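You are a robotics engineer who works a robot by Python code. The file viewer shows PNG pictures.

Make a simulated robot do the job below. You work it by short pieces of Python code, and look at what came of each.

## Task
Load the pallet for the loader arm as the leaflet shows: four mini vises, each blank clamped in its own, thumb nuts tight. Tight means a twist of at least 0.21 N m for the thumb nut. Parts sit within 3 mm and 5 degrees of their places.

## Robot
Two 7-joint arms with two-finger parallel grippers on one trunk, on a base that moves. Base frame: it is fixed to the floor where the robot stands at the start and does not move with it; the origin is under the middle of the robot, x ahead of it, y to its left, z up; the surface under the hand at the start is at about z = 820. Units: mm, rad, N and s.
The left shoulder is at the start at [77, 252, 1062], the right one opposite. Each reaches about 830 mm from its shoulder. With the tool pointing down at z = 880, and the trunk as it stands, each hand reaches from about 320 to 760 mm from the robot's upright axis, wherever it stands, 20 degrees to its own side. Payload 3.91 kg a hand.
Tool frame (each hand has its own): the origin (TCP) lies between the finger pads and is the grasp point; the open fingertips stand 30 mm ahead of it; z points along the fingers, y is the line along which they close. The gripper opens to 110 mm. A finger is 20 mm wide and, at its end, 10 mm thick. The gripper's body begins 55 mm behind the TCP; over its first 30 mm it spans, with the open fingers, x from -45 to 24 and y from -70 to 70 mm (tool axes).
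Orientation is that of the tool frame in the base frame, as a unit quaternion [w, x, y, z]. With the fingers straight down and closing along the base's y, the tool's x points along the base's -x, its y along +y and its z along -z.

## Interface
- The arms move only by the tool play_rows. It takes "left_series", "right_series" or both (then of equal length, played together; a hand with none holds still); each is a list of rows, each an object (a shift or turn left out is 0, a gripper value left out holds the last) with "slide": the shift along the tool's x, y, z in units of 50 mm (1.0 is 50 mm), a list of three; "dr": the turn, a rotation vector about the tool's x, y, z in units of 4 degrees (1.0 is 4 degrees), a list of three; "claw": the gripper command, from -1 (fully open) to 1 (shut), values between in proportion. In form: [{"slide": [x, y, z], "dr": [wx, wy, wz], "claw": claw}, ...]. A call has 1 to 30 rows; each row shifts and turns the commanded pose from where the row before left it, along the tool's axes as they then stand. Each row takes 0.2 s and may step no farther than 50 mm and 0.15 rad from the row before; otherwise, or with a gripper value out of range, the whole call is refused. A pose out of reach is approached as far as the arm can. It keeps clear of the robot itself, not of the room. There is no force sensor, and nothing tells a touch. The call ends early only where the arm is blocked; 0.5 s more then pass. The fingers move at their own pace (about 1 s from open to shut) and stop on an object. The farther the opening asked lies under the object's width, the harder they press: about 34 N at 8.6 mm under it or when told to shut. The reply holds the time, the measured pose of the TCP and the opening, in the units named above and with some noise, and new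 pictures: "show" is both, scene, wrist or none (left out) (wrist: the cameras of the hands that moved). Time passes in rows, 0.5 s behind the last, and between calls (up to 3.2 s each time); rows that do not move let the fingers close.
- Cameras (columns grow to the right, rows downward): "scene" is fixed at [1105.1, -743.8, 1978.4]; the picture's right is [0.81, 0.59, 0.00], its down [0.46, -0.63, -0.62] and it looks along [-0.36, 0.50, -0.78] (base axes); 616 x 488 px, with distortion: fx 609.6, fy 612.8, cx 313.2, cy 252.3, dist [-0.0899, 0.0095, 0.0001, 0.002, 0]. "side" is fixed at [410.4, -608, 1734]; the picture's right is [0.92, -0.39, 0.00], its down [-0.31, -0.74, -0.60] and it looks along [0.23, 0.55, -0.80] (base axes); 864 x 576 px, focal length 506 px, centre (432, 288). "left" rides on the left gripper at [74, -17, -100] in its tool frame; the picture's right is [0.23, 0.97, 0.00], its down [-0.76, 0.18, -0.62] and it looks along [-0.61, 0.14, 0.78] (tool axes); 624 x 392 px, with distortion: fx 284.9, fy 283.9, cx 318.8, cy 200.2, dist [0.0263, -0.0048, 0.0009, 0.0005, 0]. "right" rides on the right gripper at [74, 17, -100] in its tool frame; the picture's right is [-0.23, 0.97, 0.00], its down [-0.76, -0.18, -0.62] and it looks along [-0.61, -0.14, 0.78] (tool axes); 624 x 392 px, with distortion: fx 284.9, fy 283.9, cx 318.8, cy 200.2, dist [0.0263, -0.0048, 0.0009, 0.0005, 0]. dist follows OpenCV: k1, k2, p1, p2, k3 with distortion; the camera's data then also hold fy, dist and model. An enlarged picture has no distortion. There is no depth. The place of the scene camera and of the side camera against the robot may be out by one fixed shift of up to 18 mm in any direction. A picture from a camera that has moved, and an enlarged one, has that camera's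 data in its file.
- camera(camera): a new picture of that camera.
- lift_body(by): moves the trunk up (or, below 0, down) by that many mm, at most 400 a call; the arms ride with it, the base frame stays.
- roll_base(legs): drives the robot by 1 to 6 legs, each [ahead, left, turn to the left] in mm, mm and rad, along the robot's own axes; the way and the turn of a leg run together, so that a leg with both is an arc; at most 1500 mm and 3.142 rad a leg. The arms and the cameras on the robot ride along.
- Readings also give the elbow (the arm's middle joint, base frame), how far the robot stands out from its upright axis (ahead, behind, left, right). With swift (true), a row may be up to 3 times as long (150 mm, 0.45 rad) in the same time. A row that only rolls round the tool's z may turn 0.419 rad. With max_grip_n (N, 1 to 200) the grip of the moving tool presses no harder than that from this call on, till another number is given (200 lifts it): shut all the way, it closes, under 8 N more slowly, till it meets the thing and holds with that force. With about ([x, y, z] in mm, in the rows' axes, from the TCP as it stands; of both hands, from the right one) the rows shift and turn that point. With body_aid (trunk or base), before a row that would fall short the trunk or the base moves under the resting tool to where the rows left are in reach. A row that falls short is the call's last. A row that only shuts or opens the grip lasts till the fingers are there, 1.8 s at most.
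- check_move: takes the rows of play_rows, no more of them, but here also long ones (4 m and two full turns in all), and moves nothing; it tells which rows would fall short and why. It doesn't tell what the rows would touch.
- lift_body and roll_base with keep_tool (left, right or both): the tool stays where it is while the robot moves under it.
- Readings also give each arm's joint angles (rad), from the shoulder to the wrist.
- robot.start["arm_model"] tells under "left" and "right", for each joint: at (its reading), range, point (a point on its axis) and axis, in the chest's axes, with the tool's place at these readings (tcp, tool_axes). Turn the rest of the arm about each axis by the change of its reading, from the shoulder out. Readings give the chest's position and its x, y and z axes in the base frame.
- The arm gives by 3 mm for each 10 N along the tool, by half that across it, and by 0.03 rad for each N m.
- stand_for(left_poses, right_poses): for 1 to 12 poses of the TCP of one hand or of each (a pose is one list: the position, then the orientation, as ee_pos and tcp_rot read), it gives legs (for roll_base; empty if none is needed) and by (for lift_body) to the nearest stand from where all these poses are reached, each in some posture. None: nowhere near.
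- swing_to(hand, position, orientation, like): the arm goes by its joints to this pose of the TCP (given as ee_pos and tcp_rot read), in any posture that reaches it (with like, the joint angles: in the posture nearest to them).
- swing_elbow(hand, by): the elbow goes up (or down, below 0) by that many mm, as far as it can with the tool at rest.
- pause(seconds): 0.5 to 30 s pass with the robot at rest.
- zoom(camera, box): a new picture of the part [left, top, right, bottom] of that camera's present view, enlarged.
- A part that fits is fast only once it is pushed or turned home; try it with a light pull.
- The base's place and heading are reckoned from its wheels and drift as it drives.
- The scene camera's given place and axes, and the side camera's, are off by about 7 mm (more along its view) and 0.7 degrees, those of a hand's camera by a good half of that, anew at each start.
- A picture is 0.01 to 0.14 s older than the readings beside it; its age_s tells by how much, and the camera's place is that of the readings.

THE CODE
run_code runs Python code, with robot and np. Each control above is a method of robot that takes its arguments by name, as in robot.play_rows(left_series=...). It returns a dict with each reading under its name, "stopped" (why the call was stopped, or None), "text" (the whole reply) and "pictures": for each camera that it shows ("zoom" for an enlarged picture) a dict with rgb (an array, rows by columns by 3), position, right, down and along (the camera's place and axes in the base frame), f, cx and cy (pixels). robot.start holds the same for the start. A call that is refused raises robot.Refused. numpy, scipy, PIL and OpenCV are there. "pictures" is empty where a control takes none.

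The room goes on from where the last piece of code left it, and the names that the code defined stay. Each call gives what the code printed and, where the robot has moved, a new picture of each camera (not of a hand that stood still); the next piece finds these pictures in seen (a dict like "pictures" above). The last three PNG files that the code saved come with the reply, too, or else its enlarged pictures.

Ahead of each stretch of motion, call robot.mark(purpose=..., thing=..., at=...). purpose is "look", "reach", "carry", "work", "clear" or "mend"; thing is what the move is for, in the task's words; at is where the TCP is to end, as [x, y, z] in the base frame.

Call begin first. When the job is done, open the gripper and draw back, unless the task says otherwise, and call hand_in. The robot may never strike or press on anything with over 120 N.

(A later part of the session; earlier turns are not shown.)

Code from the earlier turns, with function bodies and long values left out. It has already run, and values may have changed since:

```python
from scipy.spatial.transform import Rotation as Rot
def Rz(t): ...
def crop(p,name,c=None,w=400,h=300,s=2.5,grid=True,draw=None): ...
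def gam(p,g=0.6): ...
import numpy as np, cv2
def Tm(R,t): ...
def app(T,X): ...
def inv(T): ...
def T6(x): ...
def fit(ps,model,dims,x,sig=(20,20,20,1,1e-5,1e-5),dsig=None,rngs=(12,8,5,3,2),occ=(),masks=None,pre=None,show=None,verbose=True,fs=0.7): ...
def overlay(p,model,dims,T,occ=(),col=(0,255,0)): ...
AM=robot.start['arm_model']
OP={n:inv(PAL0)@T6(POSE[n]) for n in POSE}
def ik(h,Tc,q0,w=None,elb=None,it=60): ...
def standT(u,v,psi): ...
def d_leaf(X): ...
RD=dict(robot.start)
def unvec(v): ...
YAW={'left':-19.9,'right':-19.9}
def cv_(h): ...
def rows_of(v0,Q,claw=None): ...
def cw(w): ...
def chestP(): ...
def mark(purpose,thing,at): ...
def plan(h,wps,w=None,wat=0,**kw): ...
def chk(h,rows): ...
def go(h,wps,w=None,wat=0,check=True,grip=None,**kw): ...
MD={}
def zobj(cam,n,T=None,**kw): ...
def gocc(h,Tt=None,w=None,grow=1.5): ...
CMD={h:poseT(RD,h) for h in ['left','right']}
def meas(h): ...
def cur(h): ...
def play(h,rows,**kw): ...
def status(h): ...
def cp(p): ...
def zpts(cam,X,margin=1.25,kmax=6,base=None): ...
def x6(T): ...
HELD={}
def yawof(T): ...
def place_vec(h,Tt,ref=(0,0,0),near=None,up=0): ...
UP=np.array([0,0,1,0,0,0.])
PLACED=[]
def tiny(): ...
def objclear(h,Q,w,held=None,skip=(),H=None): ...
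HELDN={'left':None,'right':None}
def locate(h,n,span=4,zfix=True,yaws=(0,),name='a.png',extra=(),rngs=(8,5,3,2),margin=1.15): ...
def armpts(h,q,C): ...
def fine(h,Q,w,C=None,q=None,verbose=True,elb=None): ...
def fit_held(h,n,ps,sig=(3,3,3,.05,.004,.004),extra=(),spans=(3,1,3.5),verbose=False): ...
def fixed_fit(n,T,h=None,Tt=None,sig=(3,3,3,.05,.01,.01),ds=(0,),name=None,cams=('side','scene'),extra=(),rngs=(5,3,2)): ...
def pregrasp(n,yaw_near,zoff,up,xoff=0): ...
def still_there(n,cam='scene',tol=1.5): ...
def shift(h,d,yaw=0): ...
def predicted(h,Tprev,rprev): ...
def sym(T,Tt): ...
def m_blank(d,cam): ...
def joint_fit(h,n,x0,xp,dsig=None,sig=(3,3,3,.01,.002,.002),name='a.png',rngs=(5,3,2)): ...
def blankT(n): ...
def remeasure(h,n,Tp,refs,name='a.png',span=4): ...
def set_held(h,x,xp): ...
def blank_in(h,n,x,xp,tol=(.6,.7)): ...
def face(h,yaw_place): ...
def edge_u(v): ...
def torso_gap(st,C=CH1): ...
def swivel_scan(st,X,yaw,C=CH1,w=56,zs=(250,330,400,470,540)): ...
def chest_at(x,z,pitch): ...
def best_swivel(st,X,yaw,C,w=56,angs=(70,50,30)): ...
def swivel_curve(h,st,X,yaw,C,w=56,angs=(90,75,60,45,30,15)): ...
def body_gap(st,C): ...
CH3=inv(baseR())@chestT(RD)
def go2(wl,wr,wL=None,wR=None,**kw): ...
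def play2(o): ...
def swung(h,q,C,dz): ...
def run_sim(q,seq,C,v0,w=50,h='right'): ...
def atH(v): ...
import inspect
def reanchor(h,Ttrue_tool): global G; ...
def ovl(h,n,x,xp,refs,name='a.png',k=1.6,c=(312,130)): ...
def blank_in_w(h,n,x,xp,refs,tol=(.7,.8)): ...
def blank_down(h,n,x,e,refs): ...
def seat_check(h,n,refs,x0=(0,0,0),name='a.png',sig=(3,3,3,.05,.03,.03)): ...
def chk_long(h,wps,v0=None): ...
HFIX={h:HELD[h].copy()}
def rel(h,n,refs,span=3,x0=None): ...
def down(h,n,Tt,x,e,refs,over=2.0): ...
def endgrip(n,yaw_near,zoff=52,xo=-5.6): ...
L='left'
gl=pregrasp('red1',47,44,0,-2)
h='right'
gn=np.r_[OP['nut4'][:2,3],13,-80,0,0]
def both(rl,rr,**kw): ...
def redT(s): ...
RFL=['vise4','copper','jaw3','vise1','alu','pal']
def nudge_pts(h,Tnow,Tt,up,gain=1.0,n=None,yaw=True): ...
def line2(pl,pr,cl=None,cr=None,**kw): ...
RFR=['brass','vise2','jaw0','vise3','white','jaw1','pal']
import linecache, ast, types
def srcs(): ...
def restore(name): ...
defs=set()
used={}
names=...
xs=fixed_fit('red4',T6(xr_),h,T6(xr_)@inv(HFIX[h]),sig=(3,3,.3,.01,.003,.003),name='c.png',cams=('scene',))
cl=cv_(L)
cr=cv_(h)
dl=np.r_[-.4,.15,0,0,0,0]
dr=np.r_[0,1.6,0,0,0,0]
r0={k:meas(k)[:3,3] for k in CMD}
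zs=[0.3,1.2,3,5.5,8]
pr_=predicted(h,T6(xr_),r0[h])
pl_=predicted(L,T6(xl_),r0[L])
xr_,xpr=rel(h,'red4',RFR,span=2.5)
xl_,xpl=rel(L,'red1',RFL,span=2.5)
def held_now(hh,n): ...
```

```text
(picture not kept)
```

```python
cl=cv_(L); cr=cv_(h)
r0={k:meas(k)[:3,3] for k in CMD}
fr=np.array([.1,.27,.48,.68,.82,.91,.97,1]); el=45.1; er=45.8
dr=np.r_[-.6,-.5,0,0,0,0]; dl=np.r_[.2,.5,0,-.2,0,0]
line2([cl+dl-UP*z for z in fr*(el+1.8)],[cr+dr-UP*z for z in fr*(er+1.8)])
vl=cl+dl-UP*(el-.3); vr=cr+dr-UP*(er-.3)
pr_=predicted(h,T6(xr_),r0[h]); pl_=predicted(L,T6(xl_),r0[L])
xr_,xpr=rel(h,'red4',RFR,span=2.5); print(xr_[:3]-redT(3)[:3,3],pr_[:3,3]-redT(3)[:3,3]); ovl(h,'red4',xr_,xpr,RFR,name='a.png')
xl_,xpl=rel(L,'red1',RFL,span=2.5); print(xl_[:3]-redT(0)[:3,3],pl_[:3,3]-redT(0)[:3,3]); ovl(L,'red1',xl_,xpl,RFL,name='b.png')
held_now(h,'red4'); held_now(L,'red1')
xs=fixed_fit('red4',T6(xr_),h,T6(xr_)@inv(HFIX[h]),sig=(.5,.5,3,.01,.003,.003),name='c.png',cams=('scene',)); print(xs[:3]-redT(3)[:3,3])
```

```text
left cmd [ 42.6  124.32  70.52 180.63   0.     0.  ] meas-cmd [-0.18 -0.15  3.37  0.2  -0.04 -0.23] grip 35.7 
   q [ 1.63  0.47 -1.6   1.76 -1.81  1.47  0.62] elbow [-224.  276.  301.] ('finger', 97, 'cam', 344) chest z 1220.9 t 203.4
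right cmd [  38.93 -119.81   76.55  -89.65    0.      0.  ] meas-cmd [ 2.48 -1.22  2.94 -0.45 -0.09 -0.07] grip 44.2 
   q [ 2.2   0.32 -2.27  2.32 -1.75  0.93  1.07] elbow [ 239. -263.  458.] ('finger', 62, 'elbow', 189) chest z 1220.9 t 203.4
  rel red4 [  44.8  -122.81   26.59] -0.31 shift [-1.57  1.18 -1.95] 0.48
[-0.06 -0.47 -0.46] [-0.7   0.68  0.92]
  rel red1 [ 45.03 123.84  27.81] 0.27 shift [ 0.55  0.31 -2.49] 0.14
[-0.46  0.23  0.76] [ 0.41 -0.    0.07]
  slip red4 [0.28 0.7  0.68] [0.43 0.01 0.3 ]
  slip red1 [0.93 0.11 1.02] [-0.65 -0.69  0.43]
  fixed red4 [  44.41 -122.9    28.81] [-0.39  0.04 -0.05] score 106 127
[-0.46 -0.56  1.76]
at 203 s; pictures: scene, right, left, side, a.png, b.png, c.png
```

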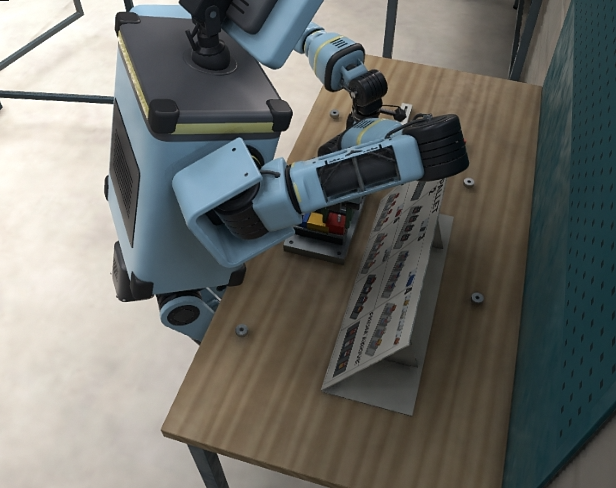

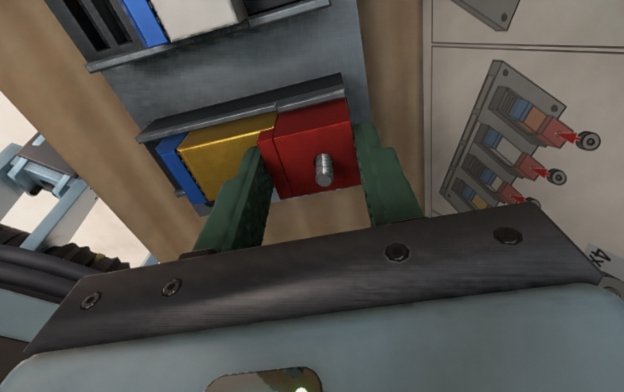

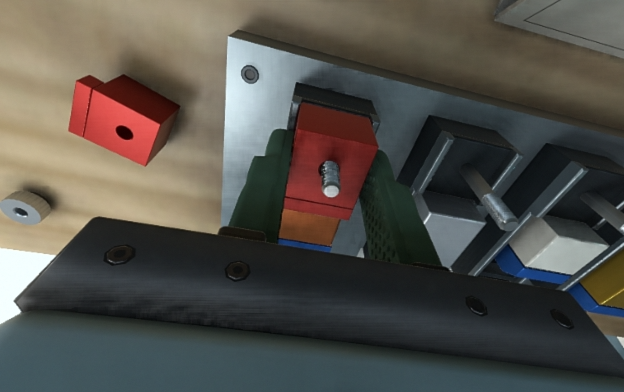

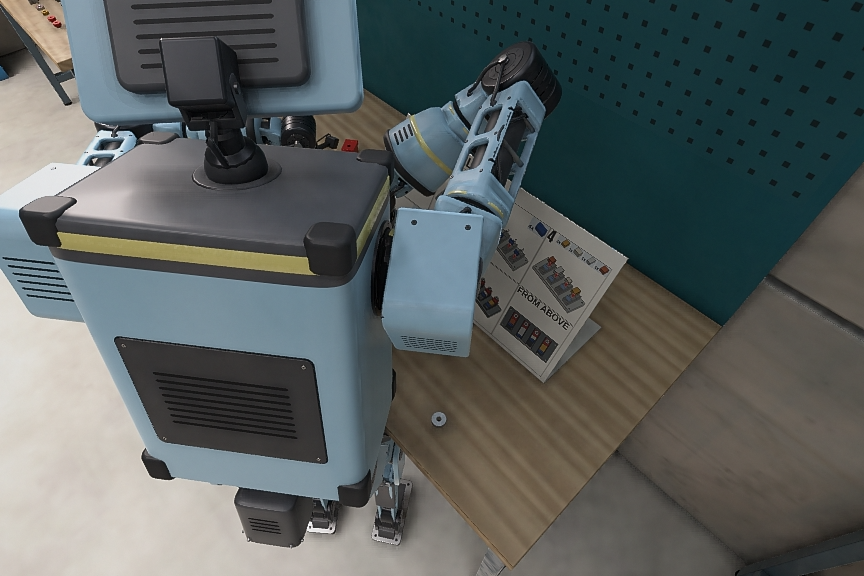

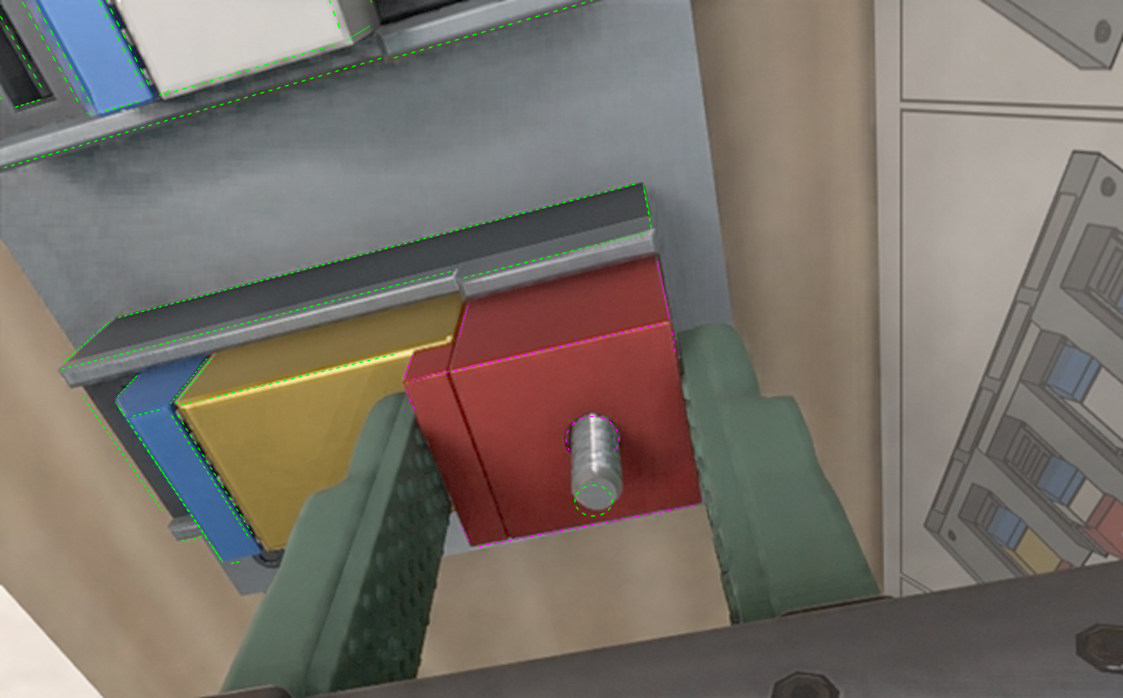

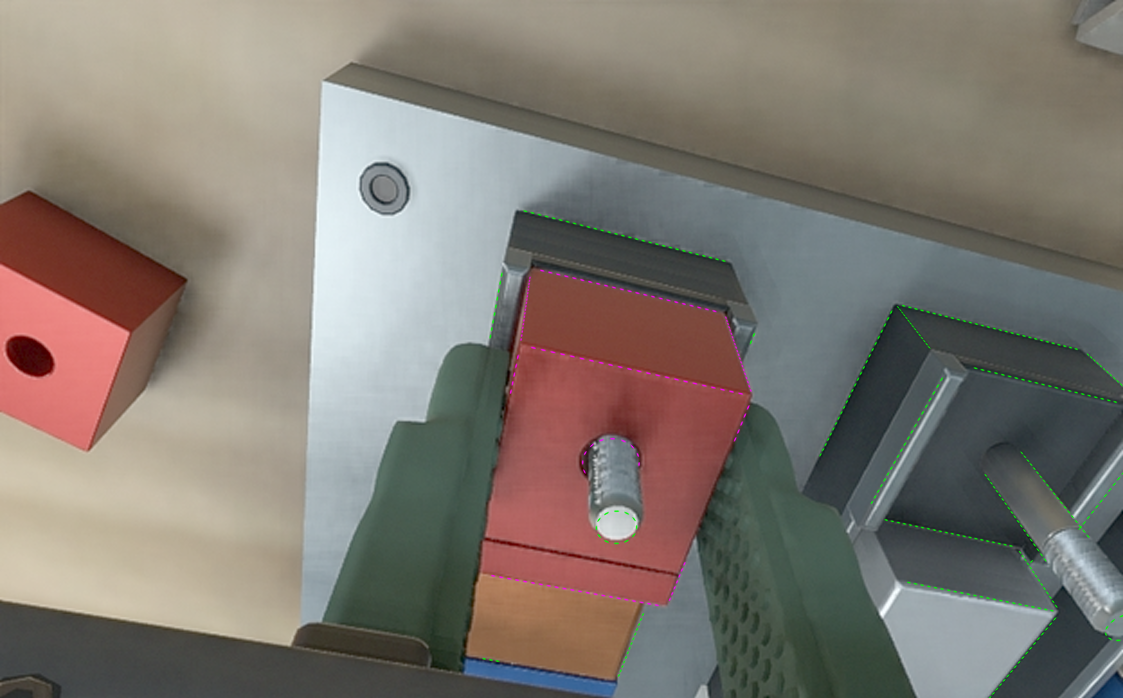

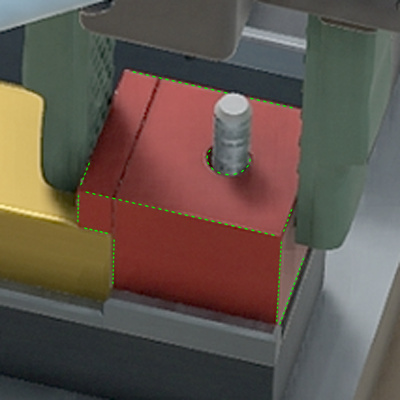

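```python
mark('clear','red clamps',vr+UP*60)
line2([vl+UP*.5,vl+UP*.5],[vr+UP*1.2,vr+UP*1.2],cl=[None,cw(52)],cr=[None,cw(58)])
for hh,n,s in((h,'red4',3),(L,'red1',0)):
    OP[n]=redT(s)@Tm(np.eye(3),[0,0,1.0]); HELDN[hh]=None; PLACED.append(n)
x,xp=seat_check(h,'red4',RFR,x0=xpr[:3],name='a.png'); Tt_=app(inv(T6(xp)),cur(h)[:3,3]); print(Tt_,meas(h)[:3,3],cur(h)[:3,3]); shift(h,Tt_-cur(h)[:3,3])
x,xp=seat_check(L,'red1',RFL,x0=xpl[:3],name='b.png'); Tt_=app(inv(T6(xp)),cur(L)[:3,3]); print(Tt_,meas(L)[:3,3],cur(L)[:3,3]); shift(L,Tt_-cur(L)[:3,3])
p=zpts(h,app(OP['vise2'],[[45,-8,58],[45,8,80],[37,0,70],[53,0,70]]),margin=1.1); crop(gam(p),'c.png',c=(312,194),w=624,h=388,s=1.5,grid=False)
```

```text
left cmd [ 42.6  124.32  73.12 180.63   0.     0.  ] meas-cmd [-0.65  0.02  0.87  0.09 -0.4  -0.28] grip 51.8 
   q [ 1.63  0.48 -1.6   1.76 -1.8   1.47  0.62] elbow [-224.  275.  299.] ('finger', 94, 'cam', 345) chest z 1220.7 t 204.2
right cmd [  38.93 -119.81   79.85  -89.65    0.      0.  ] meas-cmd [ 1.56 -0.25  1.34 -0.45  0.    0.  ] grip 58.0 
   q [ 2.2   0.32 -2.27  2.32 -1.75  0.93  1.07] elbow [ 240. -265.  460.] ('finger', 57, 'elbow', 189) chest z 1220.7 t 204.2
  fit [  45.17 -121.68   28.35] [ 0.68  0.47 -0.14]  | [(194, 0.27)]
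  seat red4 [0.31 0.66 0.3 ] shift [-0.37  1.24 -0.65]
[  39.46 -121.06   80.42] [  40.49 -120.05   81.19] [  38.93 -119.81   79.85]
  fit [ 45.88 124.07  28.73] [ 0.5   0.52 -0.37]  | [(199, 0.27)]
  seat red1 [0.39 0.46 0.68] shift [ 1.08  0.46 -0.27]
[ 42.02 123.76  73.27] [ 41.94 124.34  73.99] [ 42.6  124.32  73.12]
at 204 s; pictures: scene, right, left, side, a.png, b.png, c.png
```

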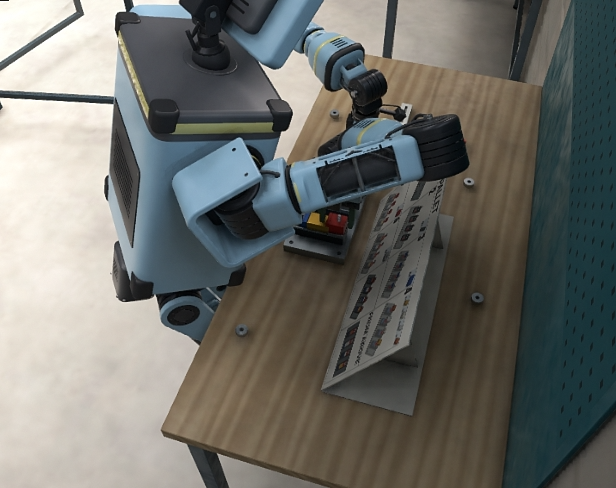

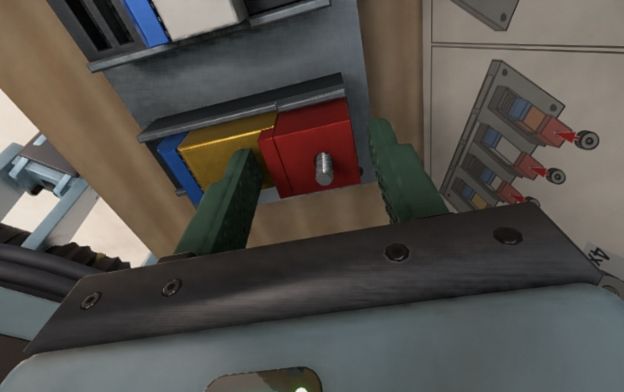

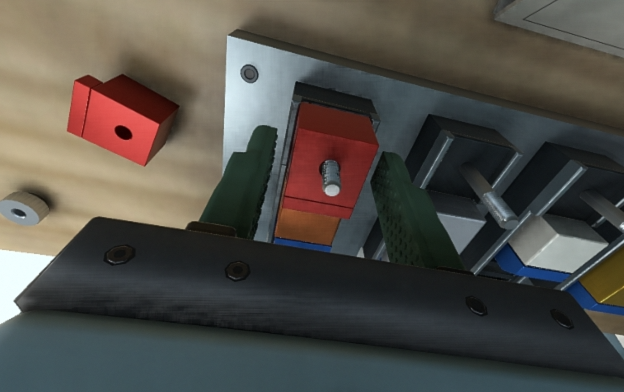

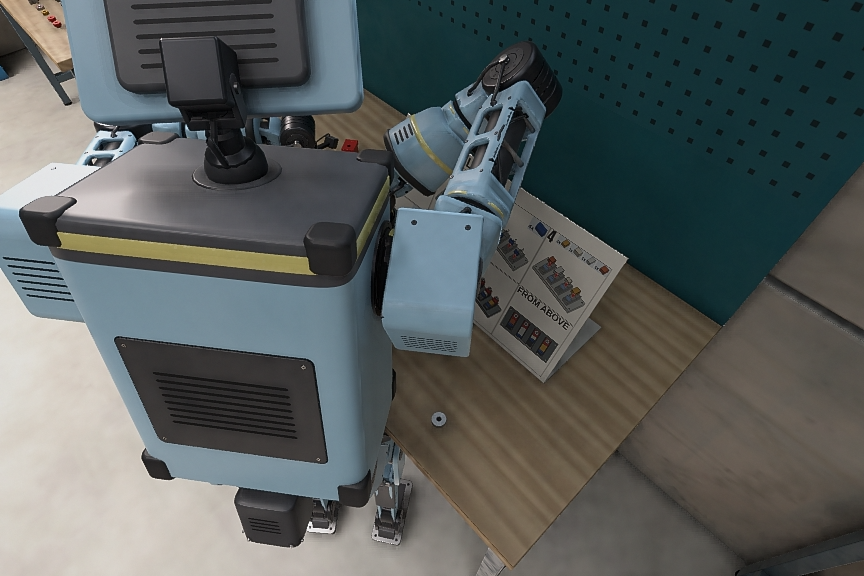

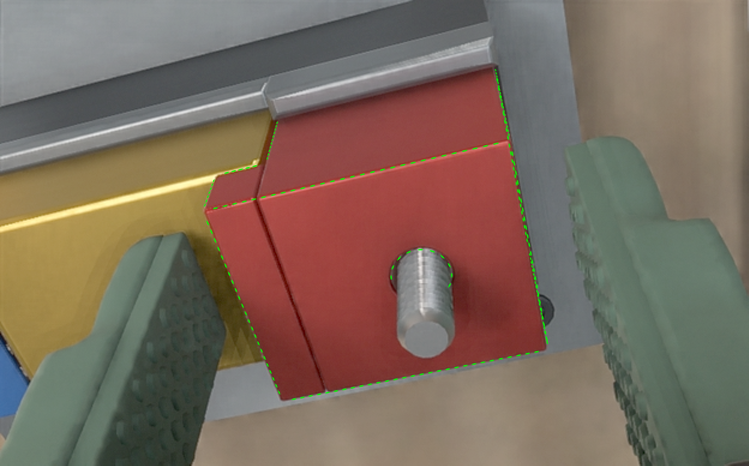

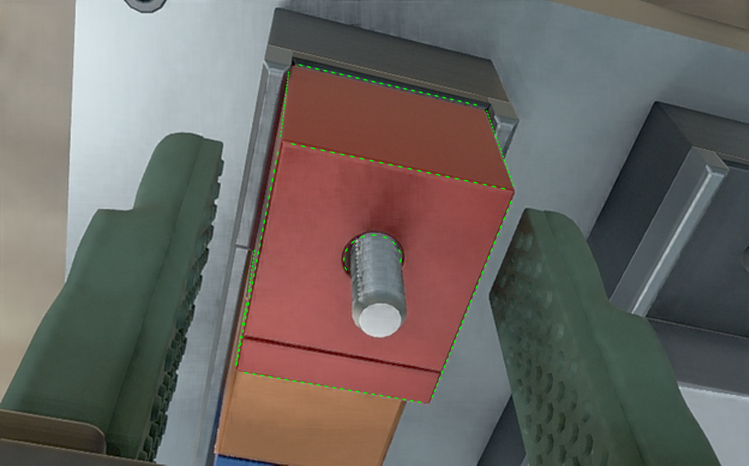

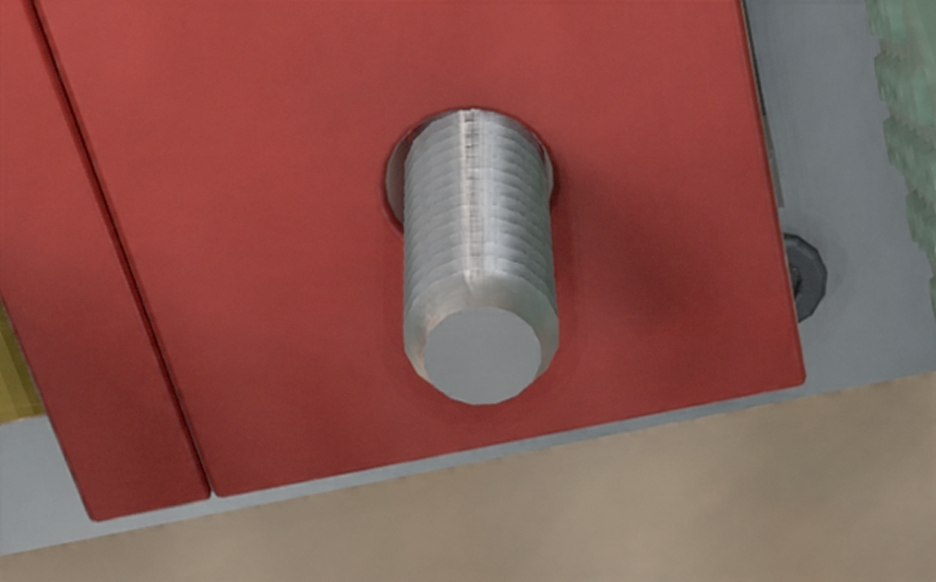

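```python
for n in('red4','red1'): OP[n][2,3]=28.4
cr=cv_(h); cl=cv_(L)
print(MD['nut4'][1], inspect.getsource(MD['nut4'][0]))
gn=np.r_[OP['nut4'][:2,3],11.5,-80,0,0]; gl=pregrasp('red2',70,44,0,-2); print(gn,gl)
for yw in(-65,-80,-95,-110):
    gn[3]=yw
    wr=[cr+UP*60,[120,-140,275,-87],[285,-180,330,yw],[385,-203,240,yw],gn+np.r_[0,-4,75,0,0,0]]
    qq=run_sim(np.array(RD['right_joint angles']),[('hover %d'%yw,wr),('down',[gn+UP*25,gn])],chestP(),cr,w=45)
```

```text
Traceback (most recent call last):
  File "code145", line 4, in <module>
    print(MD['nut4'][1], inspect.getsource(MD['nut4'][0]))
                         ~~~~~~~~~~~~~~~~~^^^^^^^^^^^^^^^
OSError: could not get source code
at 204 s; pictures: none, as the robot has not moved
```

```python
def src(name):
    last=None
    for k,s in srcs().items():
        try: t=ast.parse(s)
        except: continue
        for nd in t.body:
            if isinstance(nd,ast.FunctionDef) and nd.name==name: last=ast.get_source_segment(s,nd)
    print(last)
print(MD['nut4'][1],MD['nut4'][0].__name__); src(MD['nut4'][0].__name__)
gn=np.r_[OP['nut4'][:2,3],11.5,-80,0,0]; gl=pregrasp('red2',70,44,0,-2); print(gn,gl)
for yw in(-65,-80,-95,-110):
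    gn[3]=yw
    wr=[cr+UP*60,[120,-140,275,-87],[285,-180,330,yw],[385,-203,240,yw],gn+np.r_[0,-4,75,0,0,0]]
    qq=run_sim(np.array(RD['right_joint angles']),[('hover %d'%yw,wr),('down',[gn+UP*25,gn])],chestP(),cr,w=45)
```

```text
[13.6, 11, 5] m_nut
None
[ 394.77 -198.79   11.5   -80.      0.      0.  ] [ 11.44 240.45  23.03  69.73   0.     0.  ]
  hover -65: rows 20 hand 46 arm 48 (end 48) wall 42 err 0.0 q [ 2.08  0.94 -2.17  1.55 -1.43  1.14 -0.77] elbow [ 275. -459.  400.]
  down: rows 4 hand 48 arm 26 (end 26) wall 42 err 0.0 q [ 1.91  0.87 -2.19  1.44 -1.46  1.   -0.78] elbow [ 279. -434.  365.]
  hover -80: rows 20 hand 46 arm 49 (end 49) wall 43 err 0.0 q [ 2.09  0.94 -2.2   1.55 -1.42  1.13 -0.51] elbow [ 275. -457.  403.]
  down: rows 4 hand 50 arm 27 (end 27) wall 43 err 0.0 q [ 1.93  0.86 -2.21  1.44 -1.44  0.98 -0.52] elbow [ 280. -431.  369.]
  hover -95: rows 20 hand 46 arm 50 (end 50) wall 44 err 0.0 q [ 2.12  0.93 -2.24  1.55 -1.4   1.11 -0.25] elbow [ 275. -455.  408.]
  down: rows 4 hand 51 arm 27 (end 27) wall 44 err 0.0 q [ 1.95  0.85 -2.25  1.44 -1.42  0.97 -0.26] elbow [ 280. -429.  373.]
  hover -110: rows 20 hand 46 arm 50 (end 50) wall 31 err 0.0 q [ 2.13  0.92 -2.27  1.55 -1.38  1.1   0.01] elbow [ 275. -453.  412.]
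  down: rows 4 hand 48 arm 27 (end 27) wall 31 err 0.0 q [ 1.96  0.84 -2.28  1.44 -1.4   0.95 -0.  ] elbow [ 280. -426.  376.]
at 204 s; pictures: none, as the robot has not moved
```

```python
gn[3]=-90
print(still_there('nut4'))
wr=[cr+UP*60,[120,-140,278,-90],[285,-180,333,-90],[385,-203,240,-90],gn+np.r_[0,-2,70,0,0,0]]
wl=[cl+UP*55,[28,185,135,125],gl+np.r_[2,-8,75,6,0,0],gl+UP*48]
o=go2(wl,wr); nrow=len(o['left'][0]); print(nrow)
Qr=o['right'][0]; o['right']=(Qr,rows_of(cr,Qr,[cw(46) if i>4 else None for i in range(len(Qr))]))
objclear(L,o['left'][0],52); objclear(h,Qr,58); out,q=fine(h,Qr,50); out,q=fine(L,o['left'][0],52)
mark('reach','thumb nut and red clamp',gn)
play2(o)
x,xf=locate(h,'nut4',span=9,name='a.png',margin=2.0)
xl,xfl=locate(L,'red2',span=6,name='b.png',margin=1.4)
```

```text
there? nut4 [ 0.14 -0.08] 88 104
True
20
 gaps [(8.0, 'red1'), (8.7, 'copper'), (20.0, 'vise4'), (28.6, 'vise1')] leaflet 98
 gaps [(6.8, 'red4'), (17.0, 'brass'), (19.9, 'vise2'), (30.6, 'jaw0')] leaflet 47
 leaflet: hand [ 68.  81.  99. 107. 106.  98.  83.  61.  48.  59.  64.  50.  49.  67.  74.  67.  69.  70.  66.  65.] 
          arm [108. 125. 150. 166. 179. 190. 193. 197. 205. 210. 208. 199. 183. 162. 134. 105.  79.  60.  51.  47.] 
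 wall 46.0 err 0.0 q [ 2.09  0.92 -2.22  1.54 -1.41  1.11 -0.33] elbow [ 276. -453.  403.]
 leaflet: hand [ 94. 105. 119. 121. 122. 125. 129. 134. 135. 138. 142. 148. 154. 161. 169. 178. 187. 190. 189. 189.] 
          arm [181. 191. 203. 209. 215. 222. 227. 231. 236. 241. 244. 247. 250. 252. 253. 255. 256. 256. 253. 251.] 
 wall 351.0 err 0.0 q [ 1.69  0.68 -1.65  1.66 -1.73  1.39 -1.62] elbow [-285.  303.  320.]
left cmd [ 11.44 240.45  71.03  69.73   0.     0.  ] meas-cmd [-0.42 -1.44  0.36 -0.35 -0.22 -0.35] grip 51.8 
   q [ 1.68  0.68 -1.64  1.66 -1.73  1.39 -1.63] elbow [-283.  303.  318.] ('finger', 192, 'body', 423) chest z 1221.9 t 208.7
right cmd [ 394.77 -200.79   81.5   -90.      0.      0.  ] meas-cmd [ 1.43 -1.31  0.09  0.05  0.32 -0.06] grip 46.2 
   q [ 2.05  0.94 -2.17  1.54 -1.44  1.13 -0.34] elbow [ 275. -457.  400.] ('fore', 51, 'wrist', 33) chest z 1221.9 t 208.7
  fit [ 396.51 -195.44  -18.73] [-19.92  -0.     0.  ]  | [(101, 0.41)]
  locate nut4 z fixed [ 1.82  3.57 -0.  ] 0.0  z free [ 1.74  3.34 -0.76]
  fit [  9.21 244.97 -24.81] [-110.11    0.01    0.03]  | [(234, 0.21)]
  locate red2 z fixed [-1.65  5.05 -0.  ] 0.02  z free [-1.54  6.4  -3.84]
at 209 s; pictures: scene, right, left, side, a.png, b.png
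```

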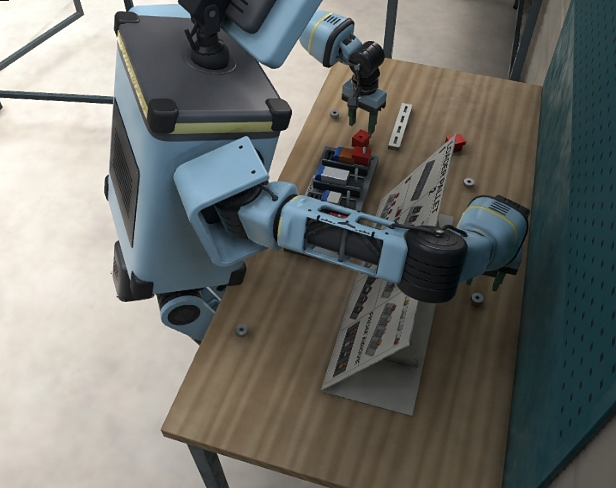

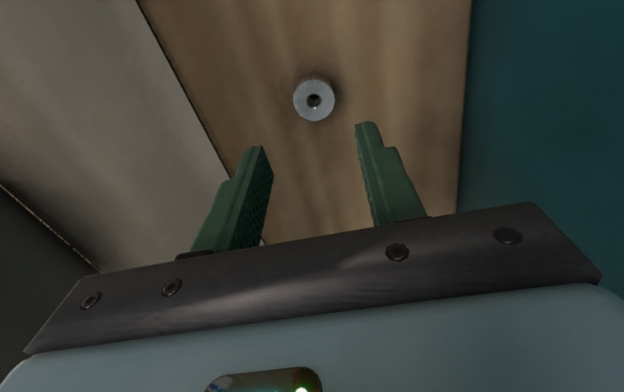

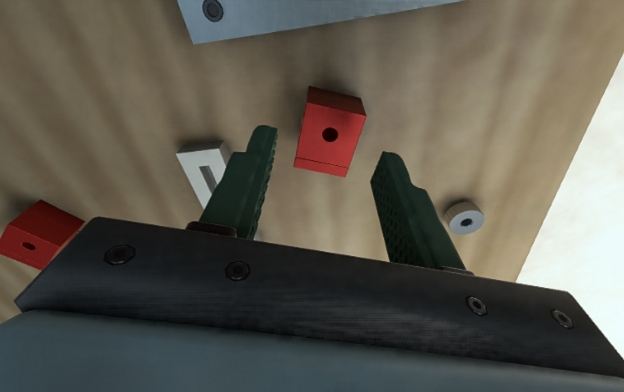

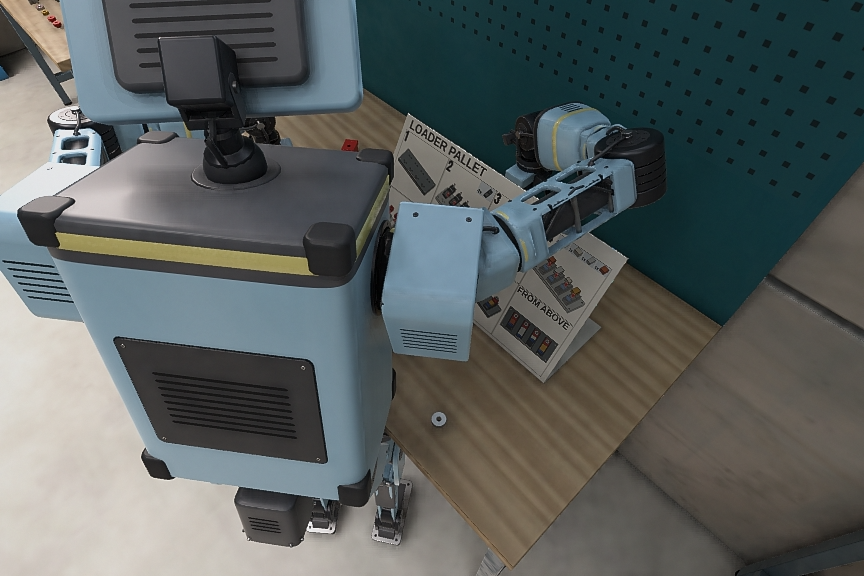

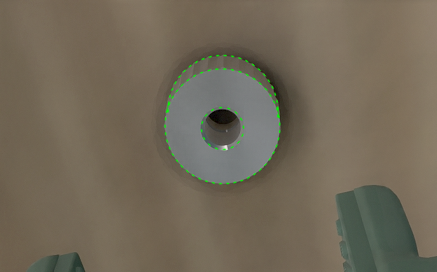

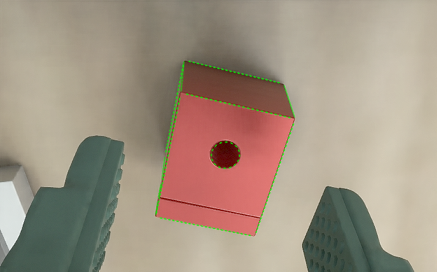

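```python
shift(h,[-1.7,-3.25,1.0])
Tk=OP['red2']; d=Tk[:3,3]-xfl[:3]; d[2]=2.3; d[1]+=.5; shift(L,d); OP['red2']=Tm(Rz(xfl[3]),Tk[:3,3]); gl=pregrasp('red2',70,44,0,-2)
o=go2([gl+UP*22,gl],[gn+UP*25,gn],vmax=25,acc=11)
objclear(L,o['left'][0],52); objclear(h,o['right'][0],46); out,q=fine(h,o['right'][0],46)
both(o['left'][1]+[{'slide':[0,0,0]},{'claw':1.0}],o['right'][1]+[{'slide':[0,0,0]}]*2); YAW[L]=gl[3]; status(h); status(L)
HELD[L]=inv(cur(L))@OP['red2']; HELDN[L]='red2'
xv=fit_held(L,'red2',[zobj(L,'red2',cur(L)@HELD[L],margin=1.3,kmax=4.5)],sig=(2,2,2,.02,.01,.01),spans=(3,2,3)); HFIX[L]=HELD[L].copy()
x,xf=locate(h,'nut4',span=3,name='a.png',margin=1.6); print((inv(cur(h))@T6(x))[:3,3],(inv(cur(h))@T6(xf))[:3,3])
```

```text
gaps [(8.1, 'red2'), (30.3, 'pal'), (51.9, 'vise4'), (55.1, 'red1')] leaflet 180
 gaps [(9.6, 'nut4')] leaflet 53
 leaflet: hand [62. 60. 57. 54. 53.] 
          arm [41. 36. 29. 27. 26.] 
 wall 46.0 err 0.0 q [ 1.9   0.86 -2.18  1.43 -1.45  1.   -0.35] elbow [ 278. -433.  366.]
right cmd [ 394.77 -198.79   11.5   -90.      0.      0.  ] meas-cmd [ 3.64  2.8  -0.11  0.05  0.32 -0.06] grip 46.2 
   q [ 1.87  0.87 -2.12  1.42 -1.48  1.02 -0.35] elbow [ 277. -435.  358.] ('fore', 28, 'wrist', 30) chest z 1222.1 t 211.0
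left cmd [ 11.44 240.45  23.03  69.89   0.     0.  ] meas-cmd [-0.7   6.31 -1.74  0.05 -0.31 -0.15] grip 35.6 
   q [ 1.6   0.66 -1.67  1.58 -1.79  1.31 -1.66] elbow [-285.  299.  297.] ('cam', 184, 'body', 425) chest z 1222.1 t 211.0
  held red2 [ 3.9   0.04 44.58] yaw -0.05 tilt [-0.05  0.21] score 126 149
  fit [ 394.04 -199.59  -17.98] [-19.92   0.     0.  ]  | [(99, 0.51)]
  locate nut4 z fixed [-0.73 -0.8  -0.  ] 0.0  z free [-0.73 -0.8  -0.  ]
[-0.8  -0.73 29.47] [-0.8  -0.73 29.48]
at 211 s; pictures: scene, right, left, side, a.png
```

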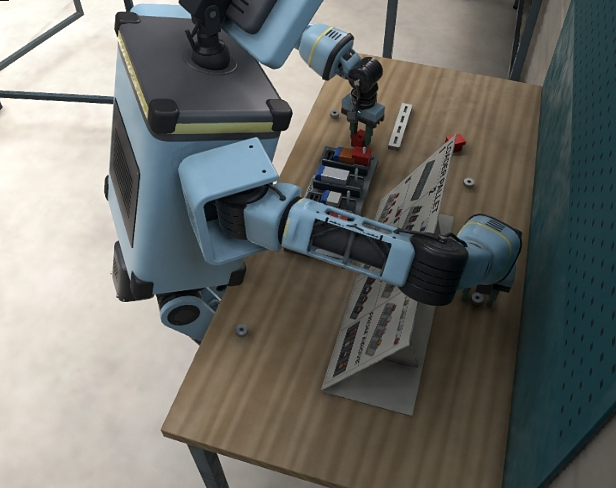

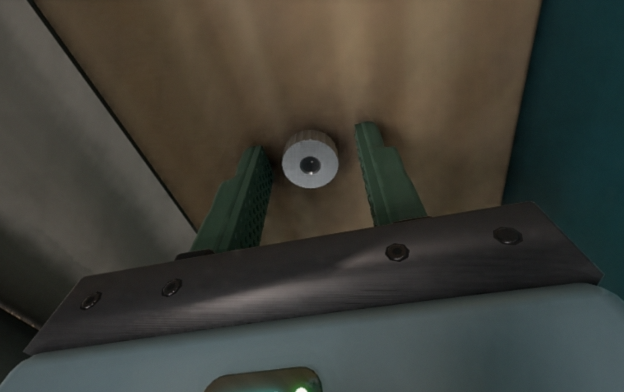

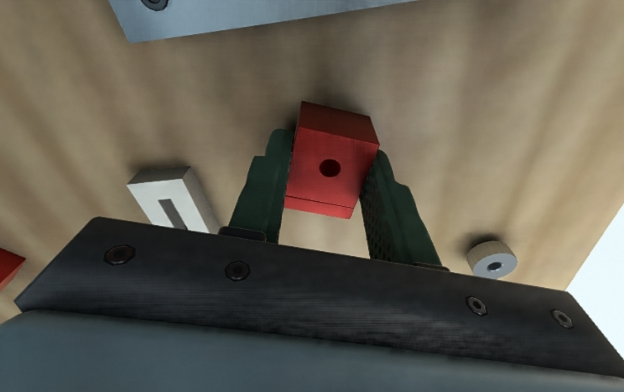

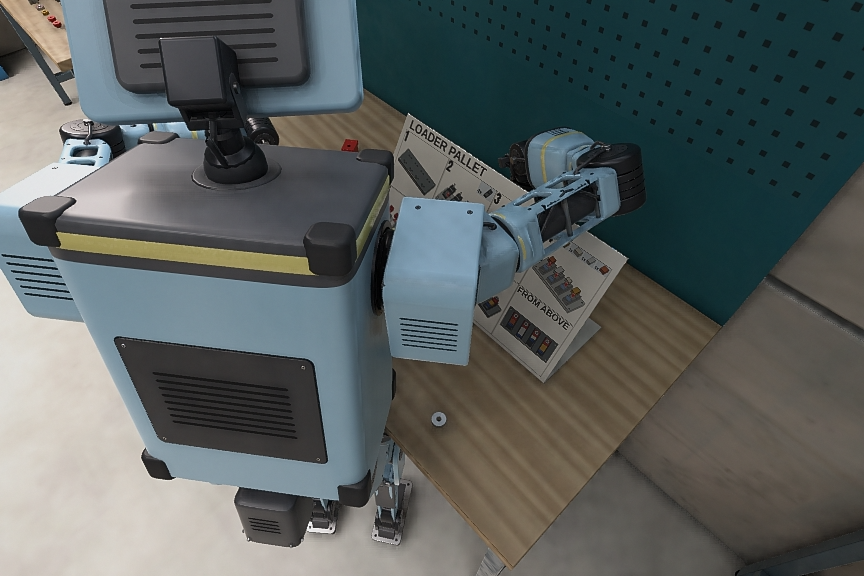

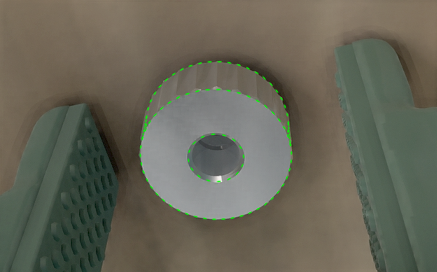

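```python
play(h,[{'claw':1.0}]); status(h)
HELD[h]=inv(cur(h))@T6(xf); HELDN[h]='nut4'
def nut_held(h,n,name='a.png',zsig=1.5):
    T=cur(h)@HELD[h]; q_=cp(zobj(h,n,T,margin=1.4,kmax=5)); x0=x6(T); x0[4:]=0
    xx,_=fit([q_],*MD[n],x0,sig=(3,3,zsig,1e-5,.01,.01),rngs=(10,6,3,2),occ=gocc(h))
    HELD[h]=inv(cur(h))@T6(xx); HFIX[h]=HELD[h].copy(); print('  nut in hand',HELD[h][:3,3])
    if name: crop(gam(q_),name,c=(312,194),w=500,h=388,s=1.4,grid=False,draw=overlay(q_,*MD[n],T6(xx),gocc(h)))
nut_held(h,'nut4')
print(AM['left']['range'],AM['right']['range'])
def probe(hh,st,X,yaw):
    Cc=standT(*st)@CH3; s=1 if hh=='right' else -1; sh=app(Cc,[20,-252*s,0]); phi=np.degrees(np.arctan2(X[1]-sh[1],X[0]-sh[0]))+35*s
    q7=np.radians(-(yaw-phi+174)) if s==1 else np.radians(yaw-phi-174)
    q,e=ik(hh,inv(Cc)@unvec([*X,yaw]),np.array([1.7,.7,-1.6,1.7,-1.7,1.4,np.clip(q7,-2.9,2.9)]),it=80)
    return q,e,np.linalg.norm(np.array(X[:2])-sh[:2]),d_leaf(armpts(hh,q,Cc)).min()
for st in [(-290,-120,-10),(-300,-80,-8),(-300,-60,0),(-310,-40,-5),(-300,-100,-15),(-280,-60,-10)]:
    print(st,'gap',round(body_gap(st,CH3)))
    for hh,nm,X,yw in [('left','red3',[264,305,23],36),('left','nut3',[327,169,12],100),('left','nut2',[-93,342,12],200),('left','st2',[43,-41,73],180),('left','st0',[45,123,100],180),('right','nut1',[-90,-432,12],-120),('right','st3',[45,-123,100],-150),('right','st2',[45,-41,100],-150)]:
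        q,e,dd,lf=probe(hh,st,X,yw); print('    ',hh,nm,q,'err %.1f dist %.0f leaf %.0f'%(e,dd,lf))
```

```text
right cmd [ 394.77 -198.79   11.5   -90.      0.      0.  ] meas-cmd [ 3.83  2.73 -0.01  0.05  0.32 -0.06] grip 24.9 
   q [ 1.87  0.87 -2.12  1.42 -1.48  1.02 -0.35] elbow [ 277. -435.  358.] ('fore', 28, 'wrist', 30) chest z 1222.1 t 211.8
  fit [ 394.65 -199.72  -18.07] [-19.92   0.05   0.12]  | [(55, 0.52)]
  nut in hand [-0.93 -0.12 29.57]
[[-1.15192, 2.96706], [-0.40143, 2.56563], [-2.56563, 2.56563], [0.03491, 2.51327], [-2.86234, 2.86234], [-2.00713, 2.00713], [-3.00197, 3.00197]] [[-1.15192, 2.96706], [-0.40143, 2.56563], [-2.56563, 2.56563], [0.03491, 2.51327], [-2.86234, 2.86234], [-2.00713, 2.00713], [-3.00197, 3.00197]]
(-290, -120, -10) gap 166
     left red3 [ 1.55  1.17 -1.63  1.37 -1.63  1.2  -2.12] err 0.0 dist 508 leaf 205
     left nut3 [ 1.56  0.81 -1.6   1.18 -1.67  1.26 -0.84] err 0.0 dist 539 leaf 89
     left nut2 [ 1.58  2.12 -2.14  2.35 -2.1   0.91  0.89] err 0.0 dist 249 leaf 367
     left st2 [ 1.59  0.69 -1.69  2.29 -1.92  1.49  1.79] err 0.0 dist 300 leaf 112
     left st0 [ 1.62  1.31 -1.66  2.47 -1.87  1.42  1.35] err 0.0 dist 254 leaf 165
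     right nut1 [ 1.36  1.21 -1.77  2.45 -2.22  1.31  0.13] err 0.0 dist 213 leaf 214
     right st3 [ 1.69  0.09 -1.67  1.86 -1.77  1.51  1.09] err 0.0 dist 424 leaf 135
     right st2 [ 1.69 -0.16 -1.67  1.62 -1.75  1.51  1.1 ] err 0.0 dist 477 leaf 134
(-300, -80, -8) gap 183
     left red3 [ 1.56  1.04 -1.62  1.35 -1.66  1.24 -2.05] err 0.0 dist 512 leaf 206
     left nut3 [ 1.58  0.65 -1.6   1.07 -1.68  1.28 -0.82] err 0.0 dist 555 leaf 89
     left nut2 [ 1.56  1.95 -2.12  2.42 -2.19  0.96  1.12] err 0.0 dist 223 leaf 373
     left st2 [ 1.62  0.52 -1.69  2.15 -1.89  1.49  1.79] err 0.0 dist 340 leaf 112
     left st0 [ 1.63  1.1  -1.64  2.4  -1.85  1.46  1.45] err 0.0 dist 276 leaf 161
     right nut1 [ 1.39  1.35 -1.79  2.41 -2.17  1.22 -0.01] err 0.0 dist 228 leaf 216
     right st3 [ 1.69  0.24 -1.66  1.94 -1.78  1.51  1.06] err 0.0 dist 402 leaf 137
     right st2 [ 1.69 -0.   -1.67  1.74 -1.76  1.51  1.1 ] err 0.0 dist 451 leaf 134
(-300, -60, 0) gap 195
     left red3 [ 1.59  0.77 -1.6   1.2  -1.68  1.28 -2.07] err 0.0 dist 539 leaf 206
     left nut3 [ 1.59  0.33 -1.59  0.78 -1.68  1.3  -0.94] err 0.0 dist 590 leaf 89
     left nut2 [ 1.46  1.68 -1.93  2.41 -2.17  1.05  1.23] err 0.0 dist 227 leaf 375
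     left st2 [ 1.64  0.31 -1.69  1.99 -1.85  1.49  1.7 ] err 0.0 dist 384 leaf 118
     left st0 [ 1.66  0.84 -1.64  2.26 -1.82  1.49  1.43] err 0.0 dist 315 leaf 162
     right nut1 [ 1.42  1.6  -1.91  2.46 -2.23  1.1  -0.02] err 0.0 dist 209 leaf 217
     right st3 [ 1.68  0.46 -1.66  2.11 -1.8   1.51  1.14] err 0.0 dist 360 leaf 131
     right st2 [ 1.69  0.2  -1.66  1.92 -1.78  1.51  1.21] err 0.0 dist 409 leaf 125
(-310, -40, -5) gap 202
     left red3 [ 1.58  0.87 -1.61  1.28 -1.68  1.27 -2.  ] err 0.0 dist 524 leaf 207
     left nut3 [ 1.59  0.44 -1.6   0.88 -1.68  1.3  -0.85] err 0.0 dist 579 leaf 89
     left nut2 [ 1.46  1.73 -2.    2.46 -2.24  1.03  1.34] err 0.0 dist 207 leaf 373
     left st2 [ 1.64  0.34 -1.69  1.98 -1.85  1.48  1.75] err 0.0 dist 385 leaf 115
     left st0 [ 1.66  0.88 -1.64  2.29 -1.83  1.48  1.51] err 0.0 dist 308 leaf 160
     right nut1 [ 1.43  1.51 -1.83  2.36 -2.12  1.13 -0.15] err 0.0 dist 245 leaf 220
     right st3 [ 1.69  0.42 -1.66  2.03 -1.79  1.5   1.02] err 0.0 dist 379 leaf 138
     right st2 [ 1.7   0.17 -1.66  1.86 -1.77  1.51  1.1 ] err 0.0 dist 423 leaf 134
(-300, -100, -15) gap 164
     left red3 [ 1.55  1.27 -1.65  1.45 -1.62  1.17 -2.06] err 0.0 dist 493 leaf 206
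     left nut3 [ 1.56  0.9  -1.61  1.25 -1.67  1.24 -0.78] err 0.0 dist 527 leaf 89
     left nut2 [ 1.49  2.16 -2.15  2.39 -2.17  0.83  1.01] err 0.0 dist 234 leaf 370
     left st2 [ 1.59  0.73 -1.69  2.29 -1.92  1.49  1.85] err 0.0 dist 298 leaf 106
     left st0 [ 1.61  1.36 -1.66  2.5  -1.88  1.41  1.43] err 0.0 dist 244 leaf 162
     right nut1 [ 1.41  1.14 -1.74  2.35 -2.13  1.31 -0.01] err 0.0 dist 250 leaf 216
     right st3 [ 1.69  0.05 -1.67  1.79 -1.76  1.51  0.97] err 0.0 dist 438 leaf 138
     right st2 [ 1.69 -0.19 -1.67  1.58 -1.75  1.51  1.  ] err 0.0 dist 486 leaf 138
(-280, -60, -10) gap 158
     left red3 [ 1.56  1.13 -1.64  1.51 -1.69  1.22 -1.93] err 0.0 dist 480 leaf 208
     left nut3 [ 1.57  0.74 -1.62  1.25 -1.7   1.27 -0.69] err 0.0 dist 527 leaf 89
     left nut2 [ 1.59  2.03 -2.23  2.5  -2.31  0.97  1.19] err 0.0 dist 193 leaf 375
     left st2 [ 1.61  0.48 -1.7   2.19 -1.9   1.5   1.9 ] err 0.0 dist 329 leaf 100
     left st0 [ 1.61  1.09 -1.65  2.48 -1.89  1.48  1.58] err 0.0 dist 251 leaf 158
     right nut1 [ 1.4   1.41 -1.8   2.41 -2.17  1.19 -0.09] err 0.0 dist 228 leaf 218
     right st3 [ 1.69  0.27 -1.67  2.02 -1.79  1.52  1.07] err 0.0 dist 382 leaf 136
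     right st2 [ 1.69  0.02 -1.67  1.83 -1.77  1.52  1.13] err 0.0 dist 429 leaf 132
at 212 s; pictures: scene, right, side, a.png
```

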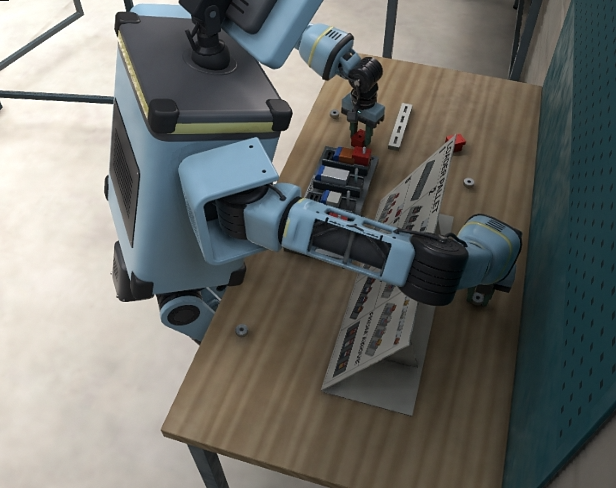

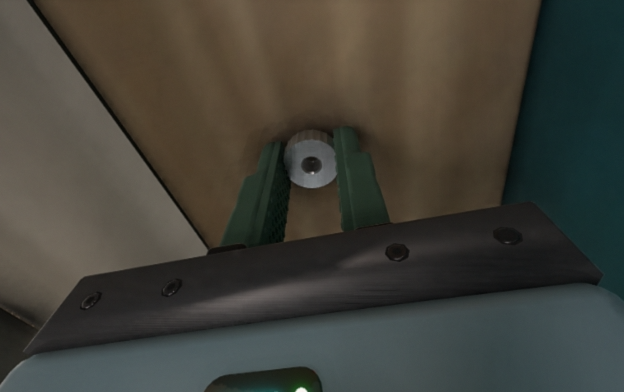

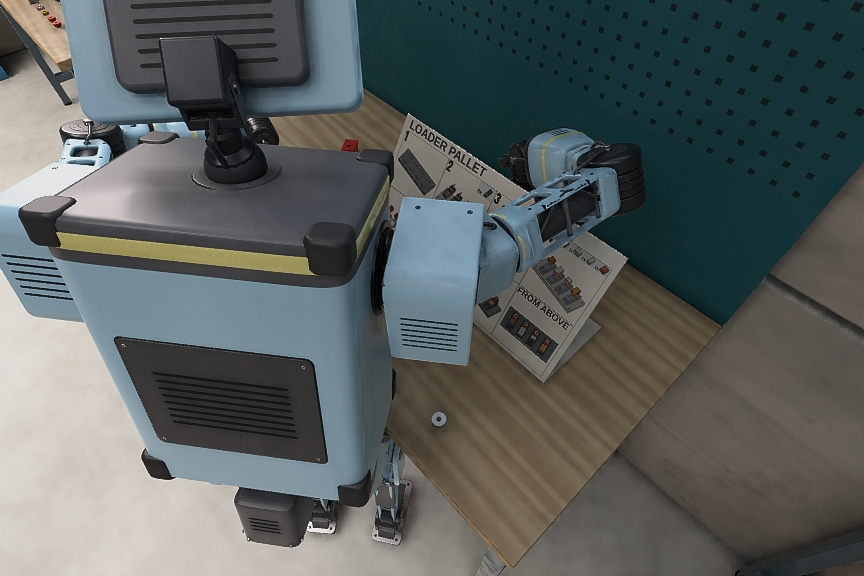

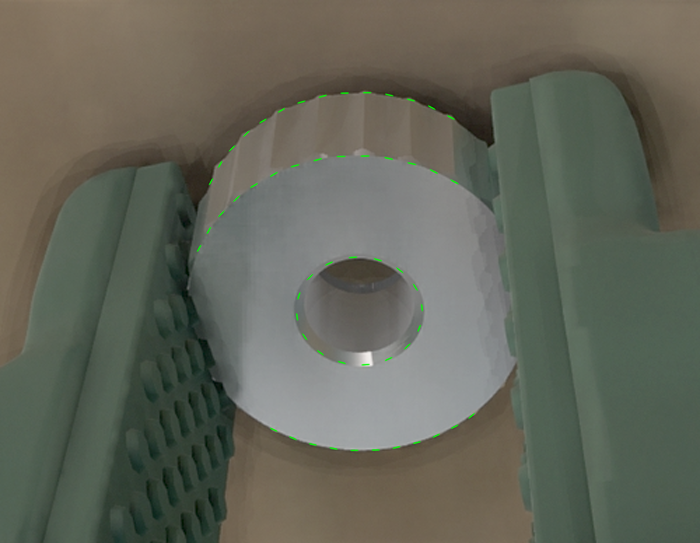

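```python
cl=cv_(L); vl=place_vec(L,redT(2),near=180); dcorr=np.r_[0.5,-5.5,1,0,0,0]
wl=[cl+UP*55,[15,185,150,95],[32,60,158,150],vl+dcorr+np.r_[-3,12,82,-5,0,0],vl+dcorr+UP*61]
Q,rows=plan(L,wl); print(len(rows)); objclear(L,Q,36,held='red2'); out,q=fine(L,Q,36); print(chk(L,rows)); r=chk_long(L,wl+[vl+dcorr-UP*3])
assert r['text']=='every row is in reach'
mark('carry','red clamp onto its stud',vl)
go(L,wl)
RFL=['vise3','white','jaw1','vise1','alu','vise2','red4','pal']
xl_,xpl=rel(L,'red2',['vise1']+RFL,span=7); print(xl_[:3]-redT(2)[:3,3]); ovl(L,'red2',xl_,xpl,RFL,name='b.png')
```

```text
19
 gaps [(13.1, 'vise3'), (30.3, 'pal'), (31.5, 'vise4'), (35.9, 'vise1')] leaflet 97
 leaflet: hand [179. 191. 198. 193. 187. 177. 165. 153. 142. 133. 124. 117. 111. 108. 106. 105. 104.  99.  94.] 
          arm [237. 247. 260. 263. 263. 261. 253. 244. 235. 226. 218. 211. 201. 192. 184. 180. 177. 169. 163.] 
 wall 353.0 err 0.0 q [ 1.71  0.13 -1.57  1.89 -1.73  1.6   1.06] elbow [-133.  208.  320.]
True
every row is in reach
left cmd [ 42.01 -46.59 133.63 180.01   0.     0.  ] meas-cmd [-3.39  6.02 -0.23 -0.21 -0.02 -0.11] grip 35.6 
   q [ 1.71  0.15 -1.58  1.91 -1.73  1.59  1.06] elbow [-136.  212.  321.] ('cam', 97, 'cam', 347) chest z 1222.4 t 216.0
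  rel red2 [ 42.75 -44.62  88.19] -0.59 shift [ 2.69 -2.35  0.93] 0.55
[-2.66 -3.49 61.14]
at 216 s; pictures: scene, left, side, b.png
```

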